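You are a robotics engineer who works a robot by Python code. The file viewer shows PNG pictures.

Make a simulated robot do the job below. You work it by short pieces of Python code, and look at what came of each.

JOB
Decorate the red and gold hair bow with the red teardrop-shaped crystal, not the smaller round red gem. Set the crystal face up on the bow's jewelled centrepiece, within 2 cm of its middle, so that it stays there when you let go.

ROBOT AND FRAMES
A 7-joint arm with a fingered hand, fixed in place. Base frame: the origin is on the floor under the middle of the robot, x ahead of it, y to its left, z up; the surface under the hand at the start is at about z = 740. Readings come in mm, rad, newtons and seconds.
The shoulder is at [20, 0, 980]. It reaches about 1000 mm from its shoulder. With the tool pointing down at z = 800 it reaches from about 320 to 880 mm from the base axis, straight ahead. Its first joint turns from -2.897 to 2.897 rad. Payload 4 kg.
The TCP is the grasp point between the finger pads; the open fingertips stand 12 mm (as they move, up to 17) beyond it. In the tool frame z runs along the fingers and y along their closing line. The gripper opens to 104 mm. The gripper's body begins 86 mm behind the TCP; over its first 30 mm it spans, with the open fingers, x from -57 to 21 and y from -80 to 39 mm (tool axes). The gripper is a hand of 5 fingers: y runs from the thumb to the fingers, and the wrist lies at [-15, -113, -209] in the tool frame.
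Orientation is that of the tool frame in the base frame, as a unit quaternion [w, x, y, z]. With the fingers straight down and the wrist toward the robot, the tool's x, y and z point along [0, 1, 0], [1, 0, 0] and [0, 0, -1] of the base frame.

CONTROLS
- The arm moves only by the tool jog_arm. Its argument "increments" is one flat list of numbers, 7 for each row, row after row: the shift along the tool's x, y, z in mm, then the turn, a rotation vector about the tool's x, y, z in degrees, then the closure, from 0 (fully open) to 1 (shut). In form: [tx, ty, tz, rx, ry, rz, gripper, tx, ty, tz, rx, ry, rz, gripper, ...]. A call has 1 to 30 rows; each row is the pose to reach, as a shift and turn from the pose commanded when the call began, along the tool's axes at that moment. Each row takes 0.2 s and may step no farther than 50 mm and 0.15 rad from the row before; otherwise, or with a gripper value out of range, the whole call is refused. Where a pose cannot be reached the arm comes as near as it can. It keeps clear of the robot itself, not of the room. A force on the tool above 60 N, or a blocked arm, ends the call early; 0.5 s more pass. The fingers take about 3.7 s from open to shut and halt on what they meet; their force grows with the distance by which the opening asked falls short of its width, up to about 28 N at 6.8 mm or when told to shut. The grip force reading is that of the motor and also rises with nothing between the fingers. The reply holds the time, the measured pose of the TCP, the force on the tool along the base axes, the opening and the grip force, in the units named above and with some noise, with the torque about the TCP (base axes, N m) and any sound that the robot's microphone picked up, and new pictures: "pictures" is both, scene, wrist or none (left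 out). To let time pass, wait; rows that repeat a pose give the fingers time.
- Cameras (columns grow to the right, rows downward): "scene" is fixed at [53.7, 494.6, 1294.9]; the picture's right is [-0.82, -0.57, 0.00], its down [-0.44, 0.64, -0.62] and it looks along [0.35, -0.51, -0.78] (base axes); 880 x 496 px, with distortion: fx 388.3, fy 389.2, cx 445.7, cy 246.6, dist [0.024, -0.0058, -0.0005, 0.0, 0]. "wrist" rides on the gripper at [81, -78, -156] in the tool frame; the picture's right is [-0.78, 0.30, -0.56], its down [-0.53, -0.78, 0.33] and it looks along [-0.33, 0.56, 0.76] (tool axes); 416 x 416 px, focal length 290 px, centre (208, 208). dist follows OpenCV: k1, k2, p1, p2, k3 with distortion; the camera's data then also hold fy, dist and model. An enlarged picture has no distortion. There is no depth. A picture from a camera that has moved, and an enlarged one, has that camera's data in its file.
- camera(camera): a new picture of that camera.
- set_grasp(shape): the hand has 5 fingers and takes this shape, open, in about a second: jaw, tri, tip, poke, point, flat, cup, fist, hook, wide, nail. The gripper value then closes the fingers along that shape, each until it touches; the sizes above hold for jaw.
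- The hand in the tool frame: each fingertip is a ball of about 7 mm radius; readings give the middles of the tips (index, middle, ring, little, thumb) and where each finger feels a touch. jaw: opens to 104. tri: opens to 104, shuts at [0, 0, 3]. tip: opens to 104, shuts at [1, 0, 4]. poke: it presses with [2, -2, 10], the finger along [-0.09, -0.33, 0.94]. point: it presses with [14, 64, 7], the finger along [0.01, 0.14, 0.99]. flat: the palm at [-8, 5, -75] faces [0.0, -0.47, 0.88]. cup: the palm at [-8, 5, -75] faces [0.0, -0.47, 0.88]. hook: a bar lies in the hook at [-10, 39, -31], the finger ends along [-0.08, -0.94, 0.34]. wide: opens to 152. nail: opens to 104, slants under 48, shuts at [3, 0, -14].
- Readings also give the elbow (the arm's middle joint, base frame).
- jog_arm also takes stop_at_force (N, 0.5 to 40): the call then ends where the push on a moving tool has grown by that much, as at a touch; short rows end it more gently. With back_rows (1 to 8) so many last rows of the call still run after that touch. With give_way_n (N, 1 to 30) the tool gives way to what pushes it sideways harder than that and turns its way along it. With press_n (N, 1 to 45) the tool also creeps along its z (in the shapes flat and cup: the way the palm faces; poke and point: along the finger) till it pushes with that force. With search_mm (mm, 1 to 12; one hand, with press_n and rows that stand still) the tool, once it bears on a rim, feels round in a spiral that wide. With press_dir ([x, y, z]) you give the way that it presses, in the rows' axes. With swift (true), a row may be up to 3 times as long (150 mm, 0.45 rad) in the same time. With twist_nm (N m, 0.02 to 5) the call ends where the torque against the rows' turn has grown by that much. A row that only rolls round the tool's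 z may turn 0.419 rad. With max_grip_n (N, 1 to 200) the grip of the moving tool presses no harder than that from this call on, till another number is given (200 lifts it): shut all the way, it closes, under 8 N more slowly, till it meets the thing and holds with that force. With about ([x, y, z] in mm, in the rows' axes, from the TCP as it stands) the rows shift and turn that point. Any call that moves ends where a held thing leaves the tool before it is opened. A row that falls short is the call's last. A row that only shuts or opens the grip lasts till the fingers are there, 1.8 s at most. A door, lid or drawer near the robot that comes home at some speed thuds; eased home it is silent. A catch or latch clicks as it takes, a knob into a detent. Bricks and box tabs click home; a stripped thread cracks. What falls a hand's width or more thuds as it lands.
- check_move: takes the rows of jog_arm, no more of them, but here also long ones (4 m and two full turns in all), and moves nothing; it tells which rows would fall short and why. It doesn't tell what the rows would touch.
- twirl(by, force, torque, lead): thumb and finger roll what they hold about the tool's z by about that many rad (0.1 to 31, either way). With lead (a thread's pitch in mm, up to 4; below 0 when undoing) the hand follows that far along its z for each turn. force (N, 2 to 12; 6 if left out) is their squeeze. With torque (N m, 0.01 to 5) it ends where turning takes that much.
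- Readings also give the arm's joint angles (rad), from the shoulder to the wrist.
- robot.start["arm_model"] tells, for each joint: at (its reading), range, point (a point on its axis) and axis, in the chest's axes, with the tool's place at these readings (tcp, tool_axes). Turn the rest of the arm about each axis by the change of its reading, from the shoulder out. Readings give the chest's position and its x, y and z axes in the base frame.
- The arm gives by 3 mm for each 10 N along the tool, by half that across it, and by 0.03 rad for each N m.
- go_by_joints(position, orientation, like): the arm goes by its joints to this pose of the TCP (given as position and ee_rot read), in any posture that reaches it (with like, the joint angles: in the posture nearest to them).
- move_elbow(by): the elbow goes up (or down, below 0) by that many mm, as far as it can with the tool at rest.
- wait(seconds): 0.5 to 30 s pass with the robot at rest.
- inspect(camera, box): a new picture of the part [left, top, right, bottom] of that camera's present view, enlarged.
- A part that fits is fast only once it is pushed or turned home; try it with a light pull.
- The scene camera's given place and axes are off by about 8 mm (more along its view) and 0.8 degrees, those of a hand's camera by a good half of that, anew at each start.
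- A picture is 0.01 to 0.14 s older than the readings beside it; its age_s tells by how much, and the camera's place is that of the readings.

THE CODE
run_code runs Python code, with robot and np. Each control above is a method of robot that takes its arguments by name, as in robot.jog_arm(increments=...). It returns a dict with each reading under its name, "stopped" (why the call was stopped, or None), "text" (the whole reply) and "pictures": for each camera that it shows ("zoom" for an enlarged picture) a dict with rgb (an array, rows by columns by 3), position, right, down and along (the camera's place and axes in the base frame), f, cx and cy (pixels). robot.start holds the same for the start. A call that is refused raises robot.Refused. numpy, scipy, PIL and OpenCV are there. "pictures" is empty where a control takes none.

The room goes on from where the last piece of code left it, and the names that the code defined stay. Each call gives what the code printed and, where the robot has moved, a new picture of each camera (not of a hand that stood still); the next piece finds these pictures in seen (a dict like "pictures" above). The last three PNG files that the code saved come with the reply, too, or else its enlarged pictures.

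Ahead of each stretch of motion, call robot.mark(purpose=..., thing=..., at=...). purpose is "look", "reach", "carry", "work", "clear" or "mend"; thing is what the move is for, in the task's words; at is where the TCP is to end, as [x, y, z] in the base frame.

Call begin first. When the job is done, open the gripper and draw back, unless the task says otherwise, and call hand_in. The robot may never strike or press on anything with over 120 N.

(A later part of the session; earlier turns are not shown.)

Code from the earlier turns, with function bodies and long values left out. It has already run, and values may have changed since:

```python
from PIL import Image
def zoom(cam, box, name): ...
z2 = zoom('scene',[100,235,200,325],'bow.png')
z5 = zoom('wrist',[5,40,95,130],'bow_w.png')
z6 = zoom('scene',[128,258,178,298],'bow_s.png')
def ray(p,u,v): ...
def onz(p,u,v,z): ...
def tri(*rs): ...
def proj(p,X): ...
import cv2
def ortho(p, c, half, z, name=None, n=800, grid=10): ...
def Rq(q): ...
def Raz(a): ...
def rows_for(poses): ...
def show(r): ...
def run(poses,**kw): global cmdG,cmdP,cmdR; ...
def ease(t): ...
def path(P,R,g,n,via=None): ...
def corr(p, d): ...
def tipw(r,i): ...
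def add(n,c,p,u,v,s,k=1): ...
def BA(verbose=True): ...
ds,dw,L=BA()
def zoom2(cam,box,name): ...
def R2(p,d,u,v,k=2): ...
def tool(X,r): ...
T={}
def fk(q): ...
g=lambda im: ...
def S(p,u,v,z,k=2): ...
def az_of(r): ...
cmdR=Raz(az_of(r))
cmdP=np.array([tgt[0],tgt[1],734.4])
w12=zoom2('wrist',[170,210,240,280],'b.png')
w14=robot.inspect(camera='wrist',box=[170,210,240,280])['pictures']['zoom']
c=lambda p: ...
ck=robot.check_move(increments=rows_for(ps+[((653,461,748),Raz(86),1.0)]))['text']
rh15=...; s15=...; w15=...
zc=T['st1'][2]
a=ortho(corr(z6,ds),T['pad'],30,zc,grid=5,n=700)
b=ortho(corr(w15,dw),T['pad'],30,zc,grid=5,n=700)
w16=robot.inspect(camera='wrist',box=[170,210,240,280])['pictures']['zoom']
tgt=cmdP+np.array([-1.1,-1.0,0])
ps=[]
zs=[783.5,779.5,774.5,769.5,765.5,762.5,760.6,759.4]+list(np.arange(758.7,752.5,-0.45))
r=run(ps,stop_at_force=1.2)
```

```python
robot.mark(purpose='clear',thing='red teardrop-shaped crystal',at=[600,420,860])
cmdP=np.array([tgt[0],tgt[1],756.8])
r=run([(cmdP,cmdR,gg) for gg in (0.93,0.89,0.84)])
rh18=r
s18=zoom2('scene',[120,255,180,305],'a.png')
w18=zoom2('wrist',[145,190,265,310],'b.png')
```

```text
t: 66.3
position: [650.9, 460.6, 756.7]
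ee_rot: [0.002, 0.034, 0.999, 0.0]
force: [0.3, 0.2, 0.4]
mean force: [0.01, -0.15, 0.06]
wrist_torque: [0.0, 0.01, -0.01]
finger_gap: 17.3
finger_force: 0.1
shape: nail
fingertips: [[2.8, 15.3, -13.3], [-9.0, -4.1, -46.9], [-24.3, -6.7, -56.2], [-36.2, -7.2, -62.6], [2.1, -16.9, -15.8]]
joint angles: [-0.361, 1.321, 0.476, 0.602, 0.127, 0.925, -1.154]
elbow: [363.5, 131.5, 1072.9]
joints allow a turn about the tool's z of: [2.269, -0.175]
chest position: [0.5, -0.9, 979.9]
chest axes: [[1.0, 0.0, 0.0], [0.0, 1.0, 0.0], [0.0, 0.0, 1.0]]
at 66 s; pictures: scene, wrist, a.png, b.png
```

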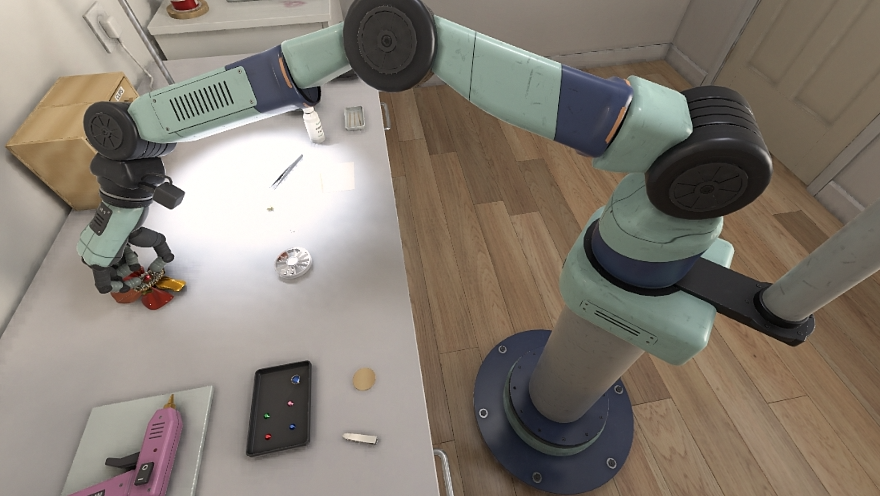

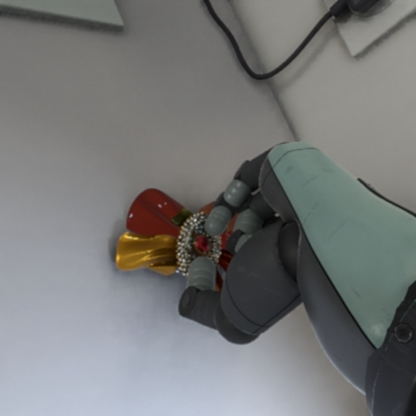

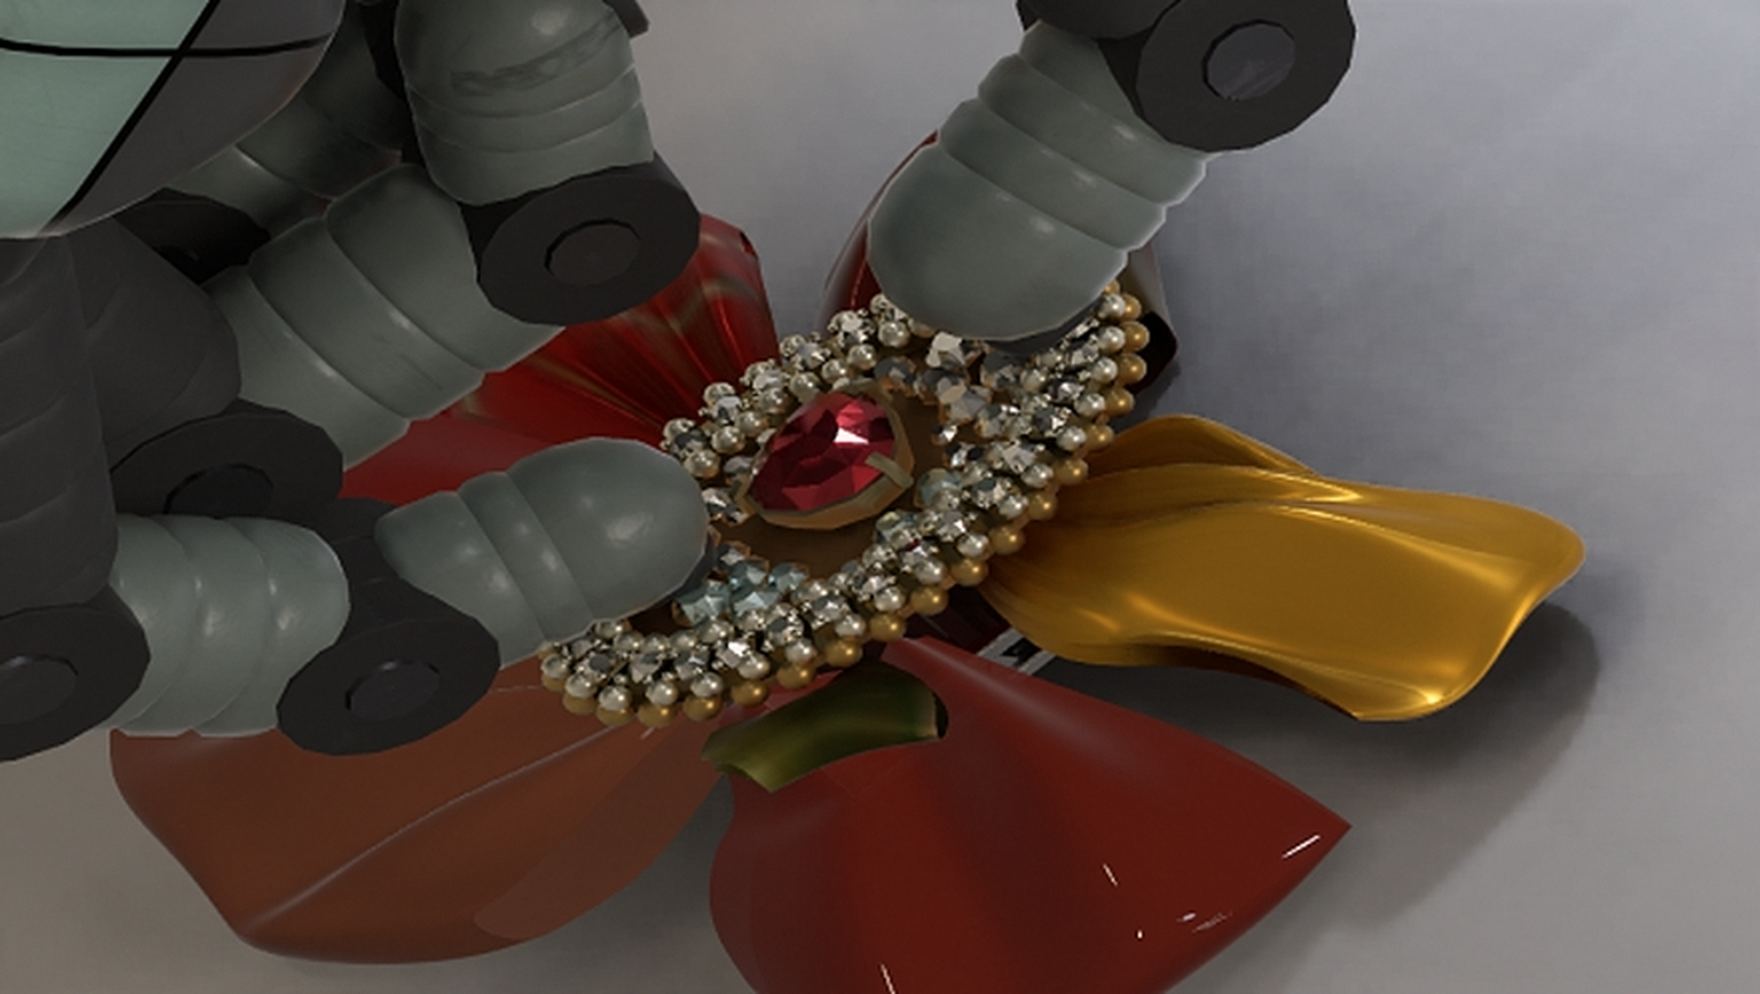

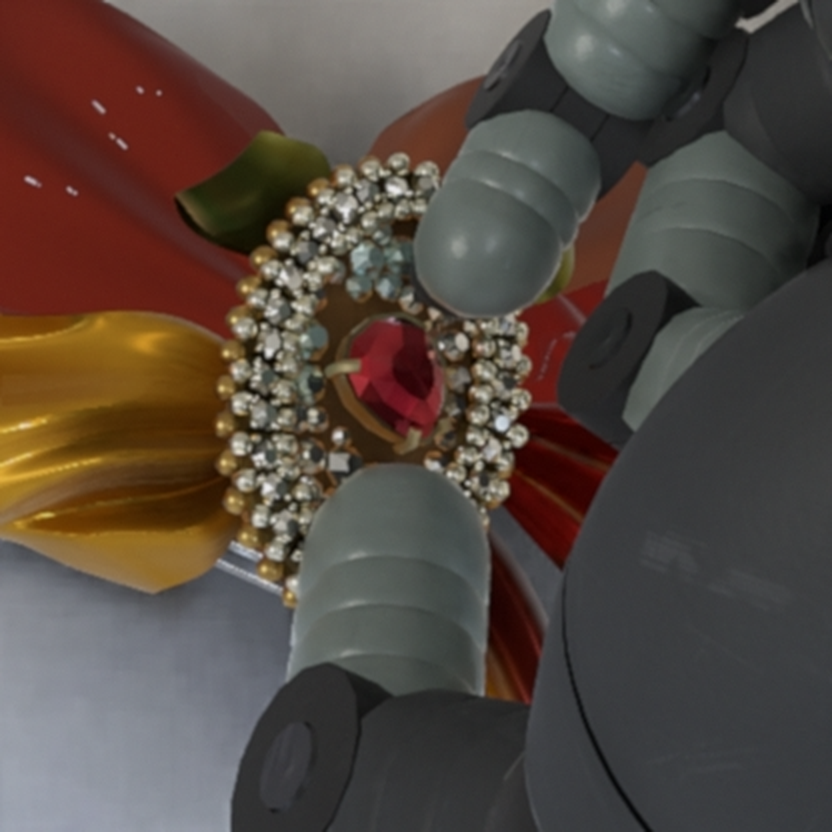

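```python
robot.mark(purpose='clear',thing='hair bow with the crystal',at=[615,435,870])
ps=path((615,435,870),Raz(86),0.0,20,via=[cmdP+[0,0,45],cmdP+[0,0,95]])
ps=[(P,R,0.84*float(np.clip(1-(i-4)/15,0,1))) for i,(P,R,_) in enumerate(ps)]
r=run(ps)
sA=robot.inspect(camera='scene',box=[128,260,178,300])['pictures']['zoom']
robot.wait(seconds=2)
s19=zoom2('scene',[128,260,178,300],'a.png')
u,v=proj(corr(robot.camera(camera='wrist')['pictures']['wrist'],dw),[645,465,762])
w19=zoom2('wrist',[int(u-35),int(v-35),int(u+35),int(v+35)],'b.png')
zt5=zoom('scene',[230,345,340,460],'c.png')
print('shift in 2 s (px)',cv2.phaseCorrelate(sA['rgb'][170:290,330:460].mean(2),s19['rgb'][170:290,330:460].mean(2)))
```

```text
t: 70.7
position: [614.1, 436.0, 869.8]
ee_rot: [0.002, 0.034, 0.999, 0.0]
force: [-0.3, 0.5, 0.0]
wrist_torque: [-0.01, -0.02, -0.01]
finger_gap: 94.0
finger_force: 0.0
shape: nail
fingertips: [[0.2, 57.7, 1.6], [-9.0, -4.1, -46.9], [-25.3, -7.4, -54.7], [-36.2, -7.2, -62.6], [-0.6, -59.4, 1.6]]
joint angles: [-0.286, 1.033, 0.497, 0.874, 0.147, 0.932, -1.093]
elbow: [333.1, 92.6, 1174.1]
joints allow a turn about the tool's z of: [2.618, -0.524]
chest position: [0.5, -0.9, 979.9]
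chest axes: [[1.0, 0.0, 0.0], [0.0, 1.0, 0.0], [0.0, 0.0, 1.0]]
c.png {'position': array([  53.7,  494.6, 1294.9]), 'right': array([-0.82, -0.57,  0.  ]), 'down': array([-0.44,  0.64, -0.62]), 'along': array([ 0.35, -0.51, -0.78]), 'f': 1695.4, 'cx': 1136.2, 'cy': -425.7, 'age_s': 0.108, 'rgb': (497, 880, 3)}
shift in 2 s (px) ((0.5003791859840447, -0.0015077819432676165), 1.0055483954723237)
at 74 s; pictures: scene, wrist, a.png, b.png, c.png
```

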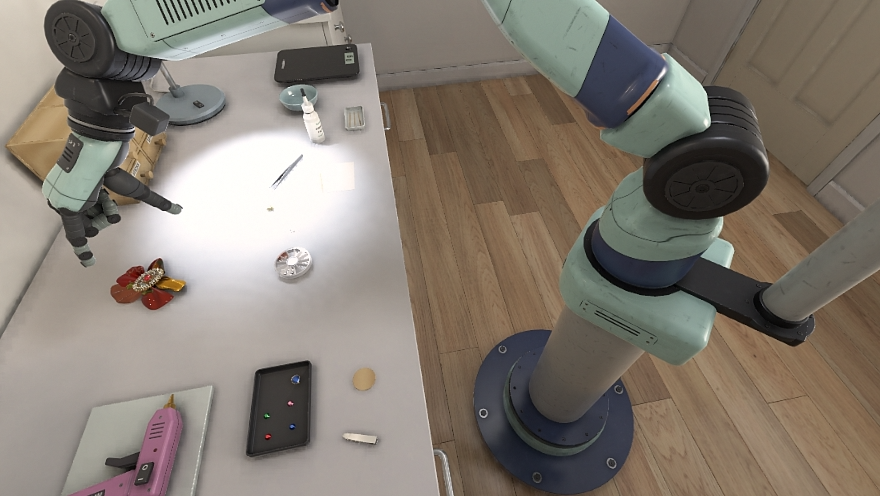

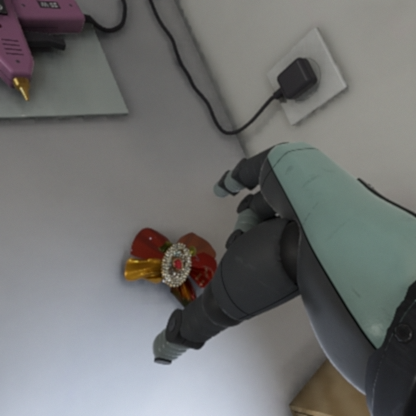

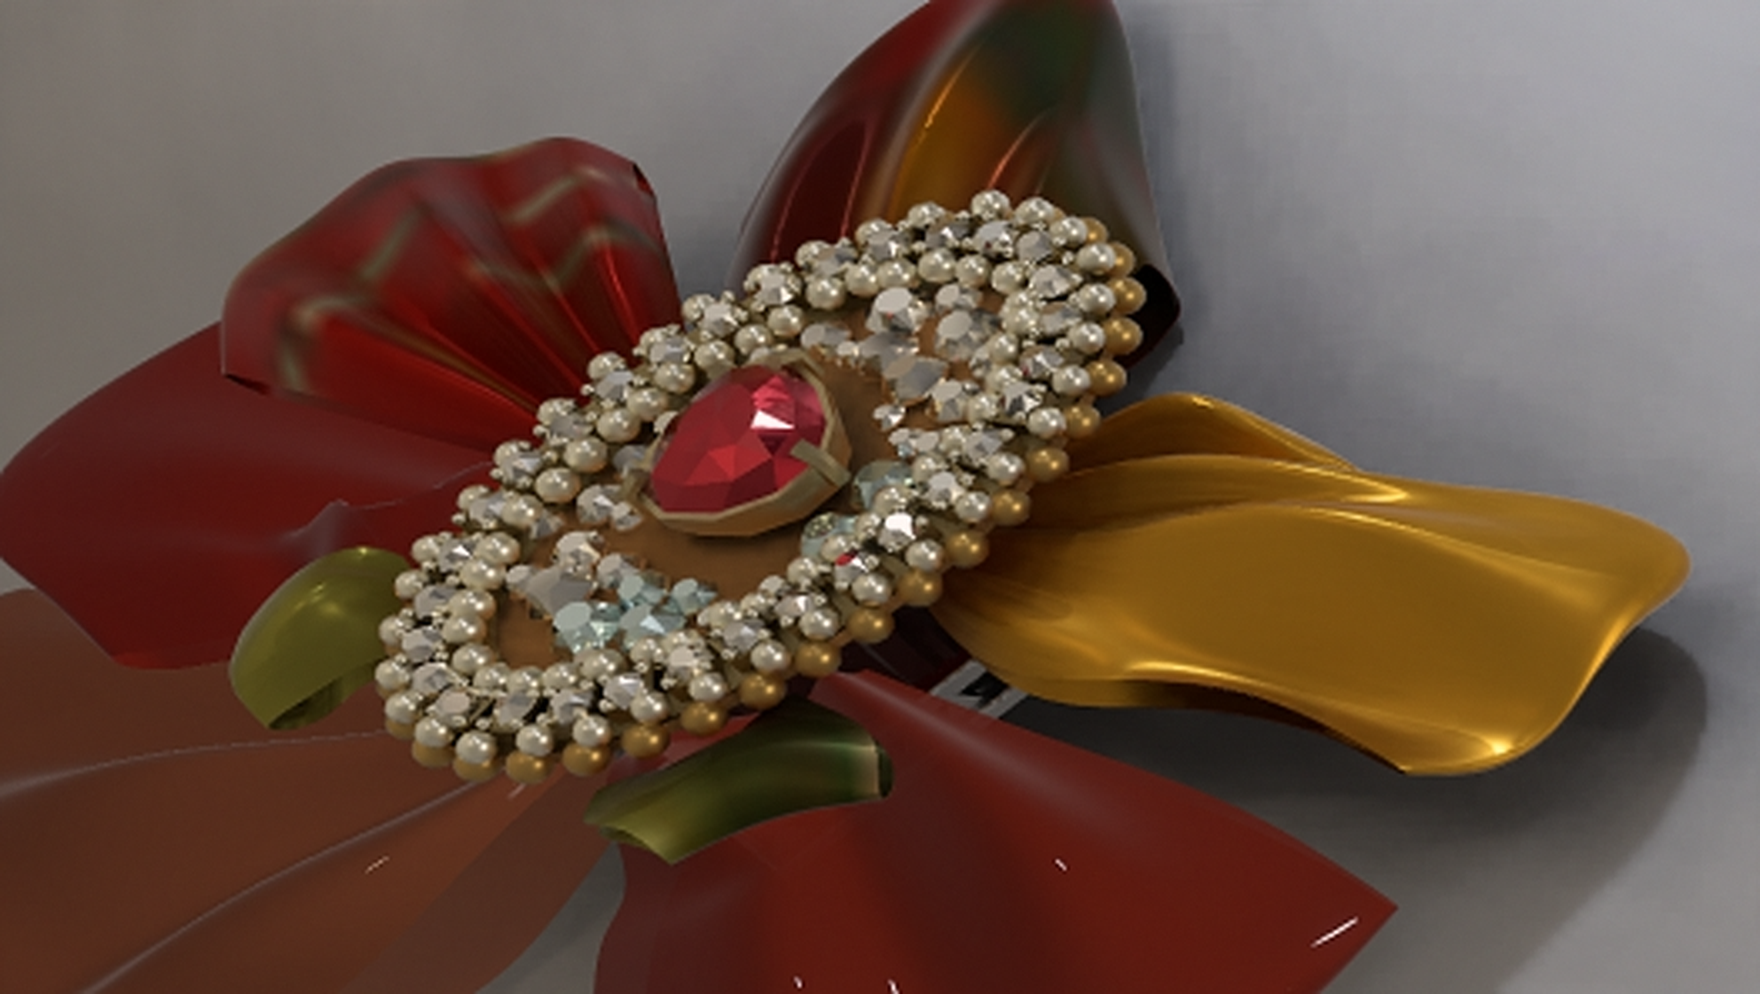

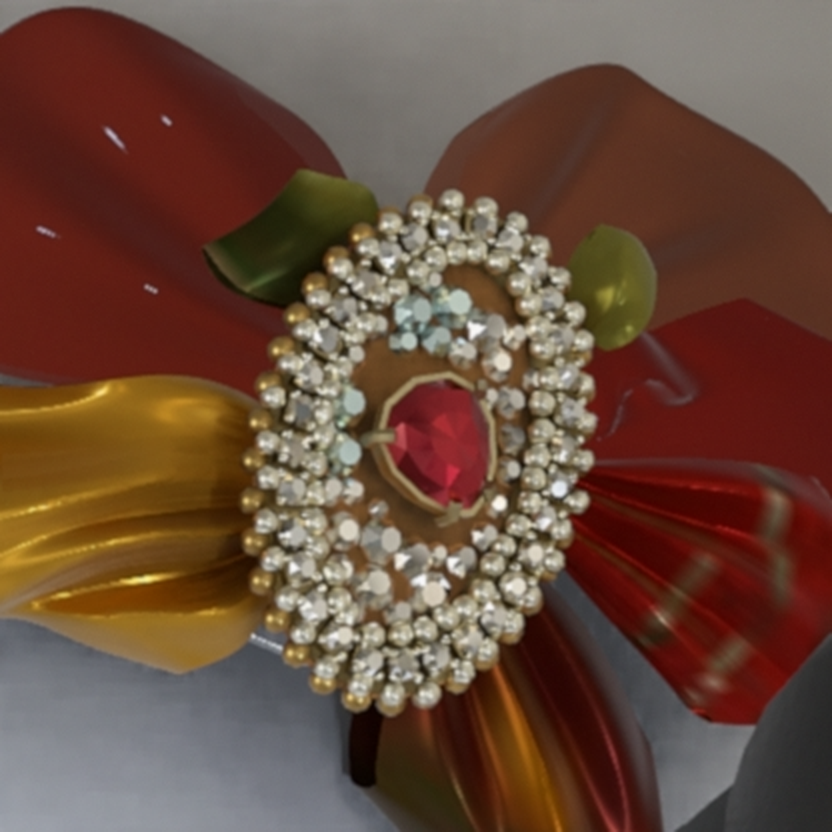

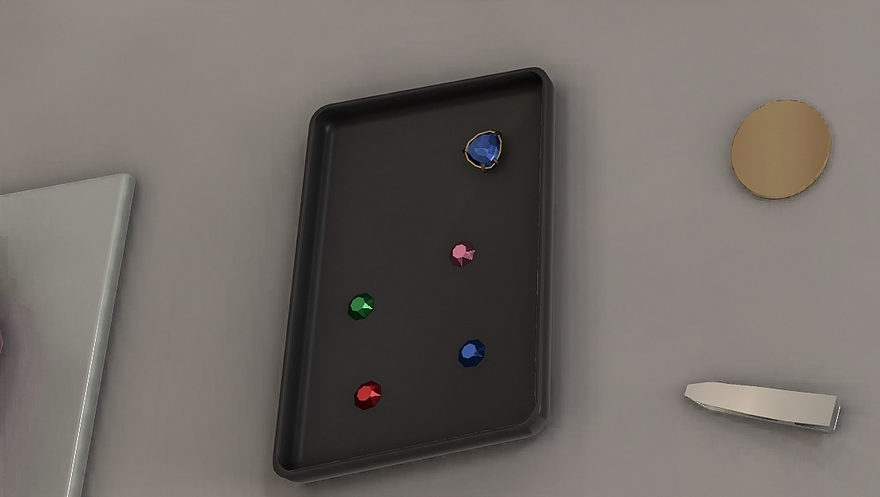

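Request:
hand_in()

```text
Handed in.
```

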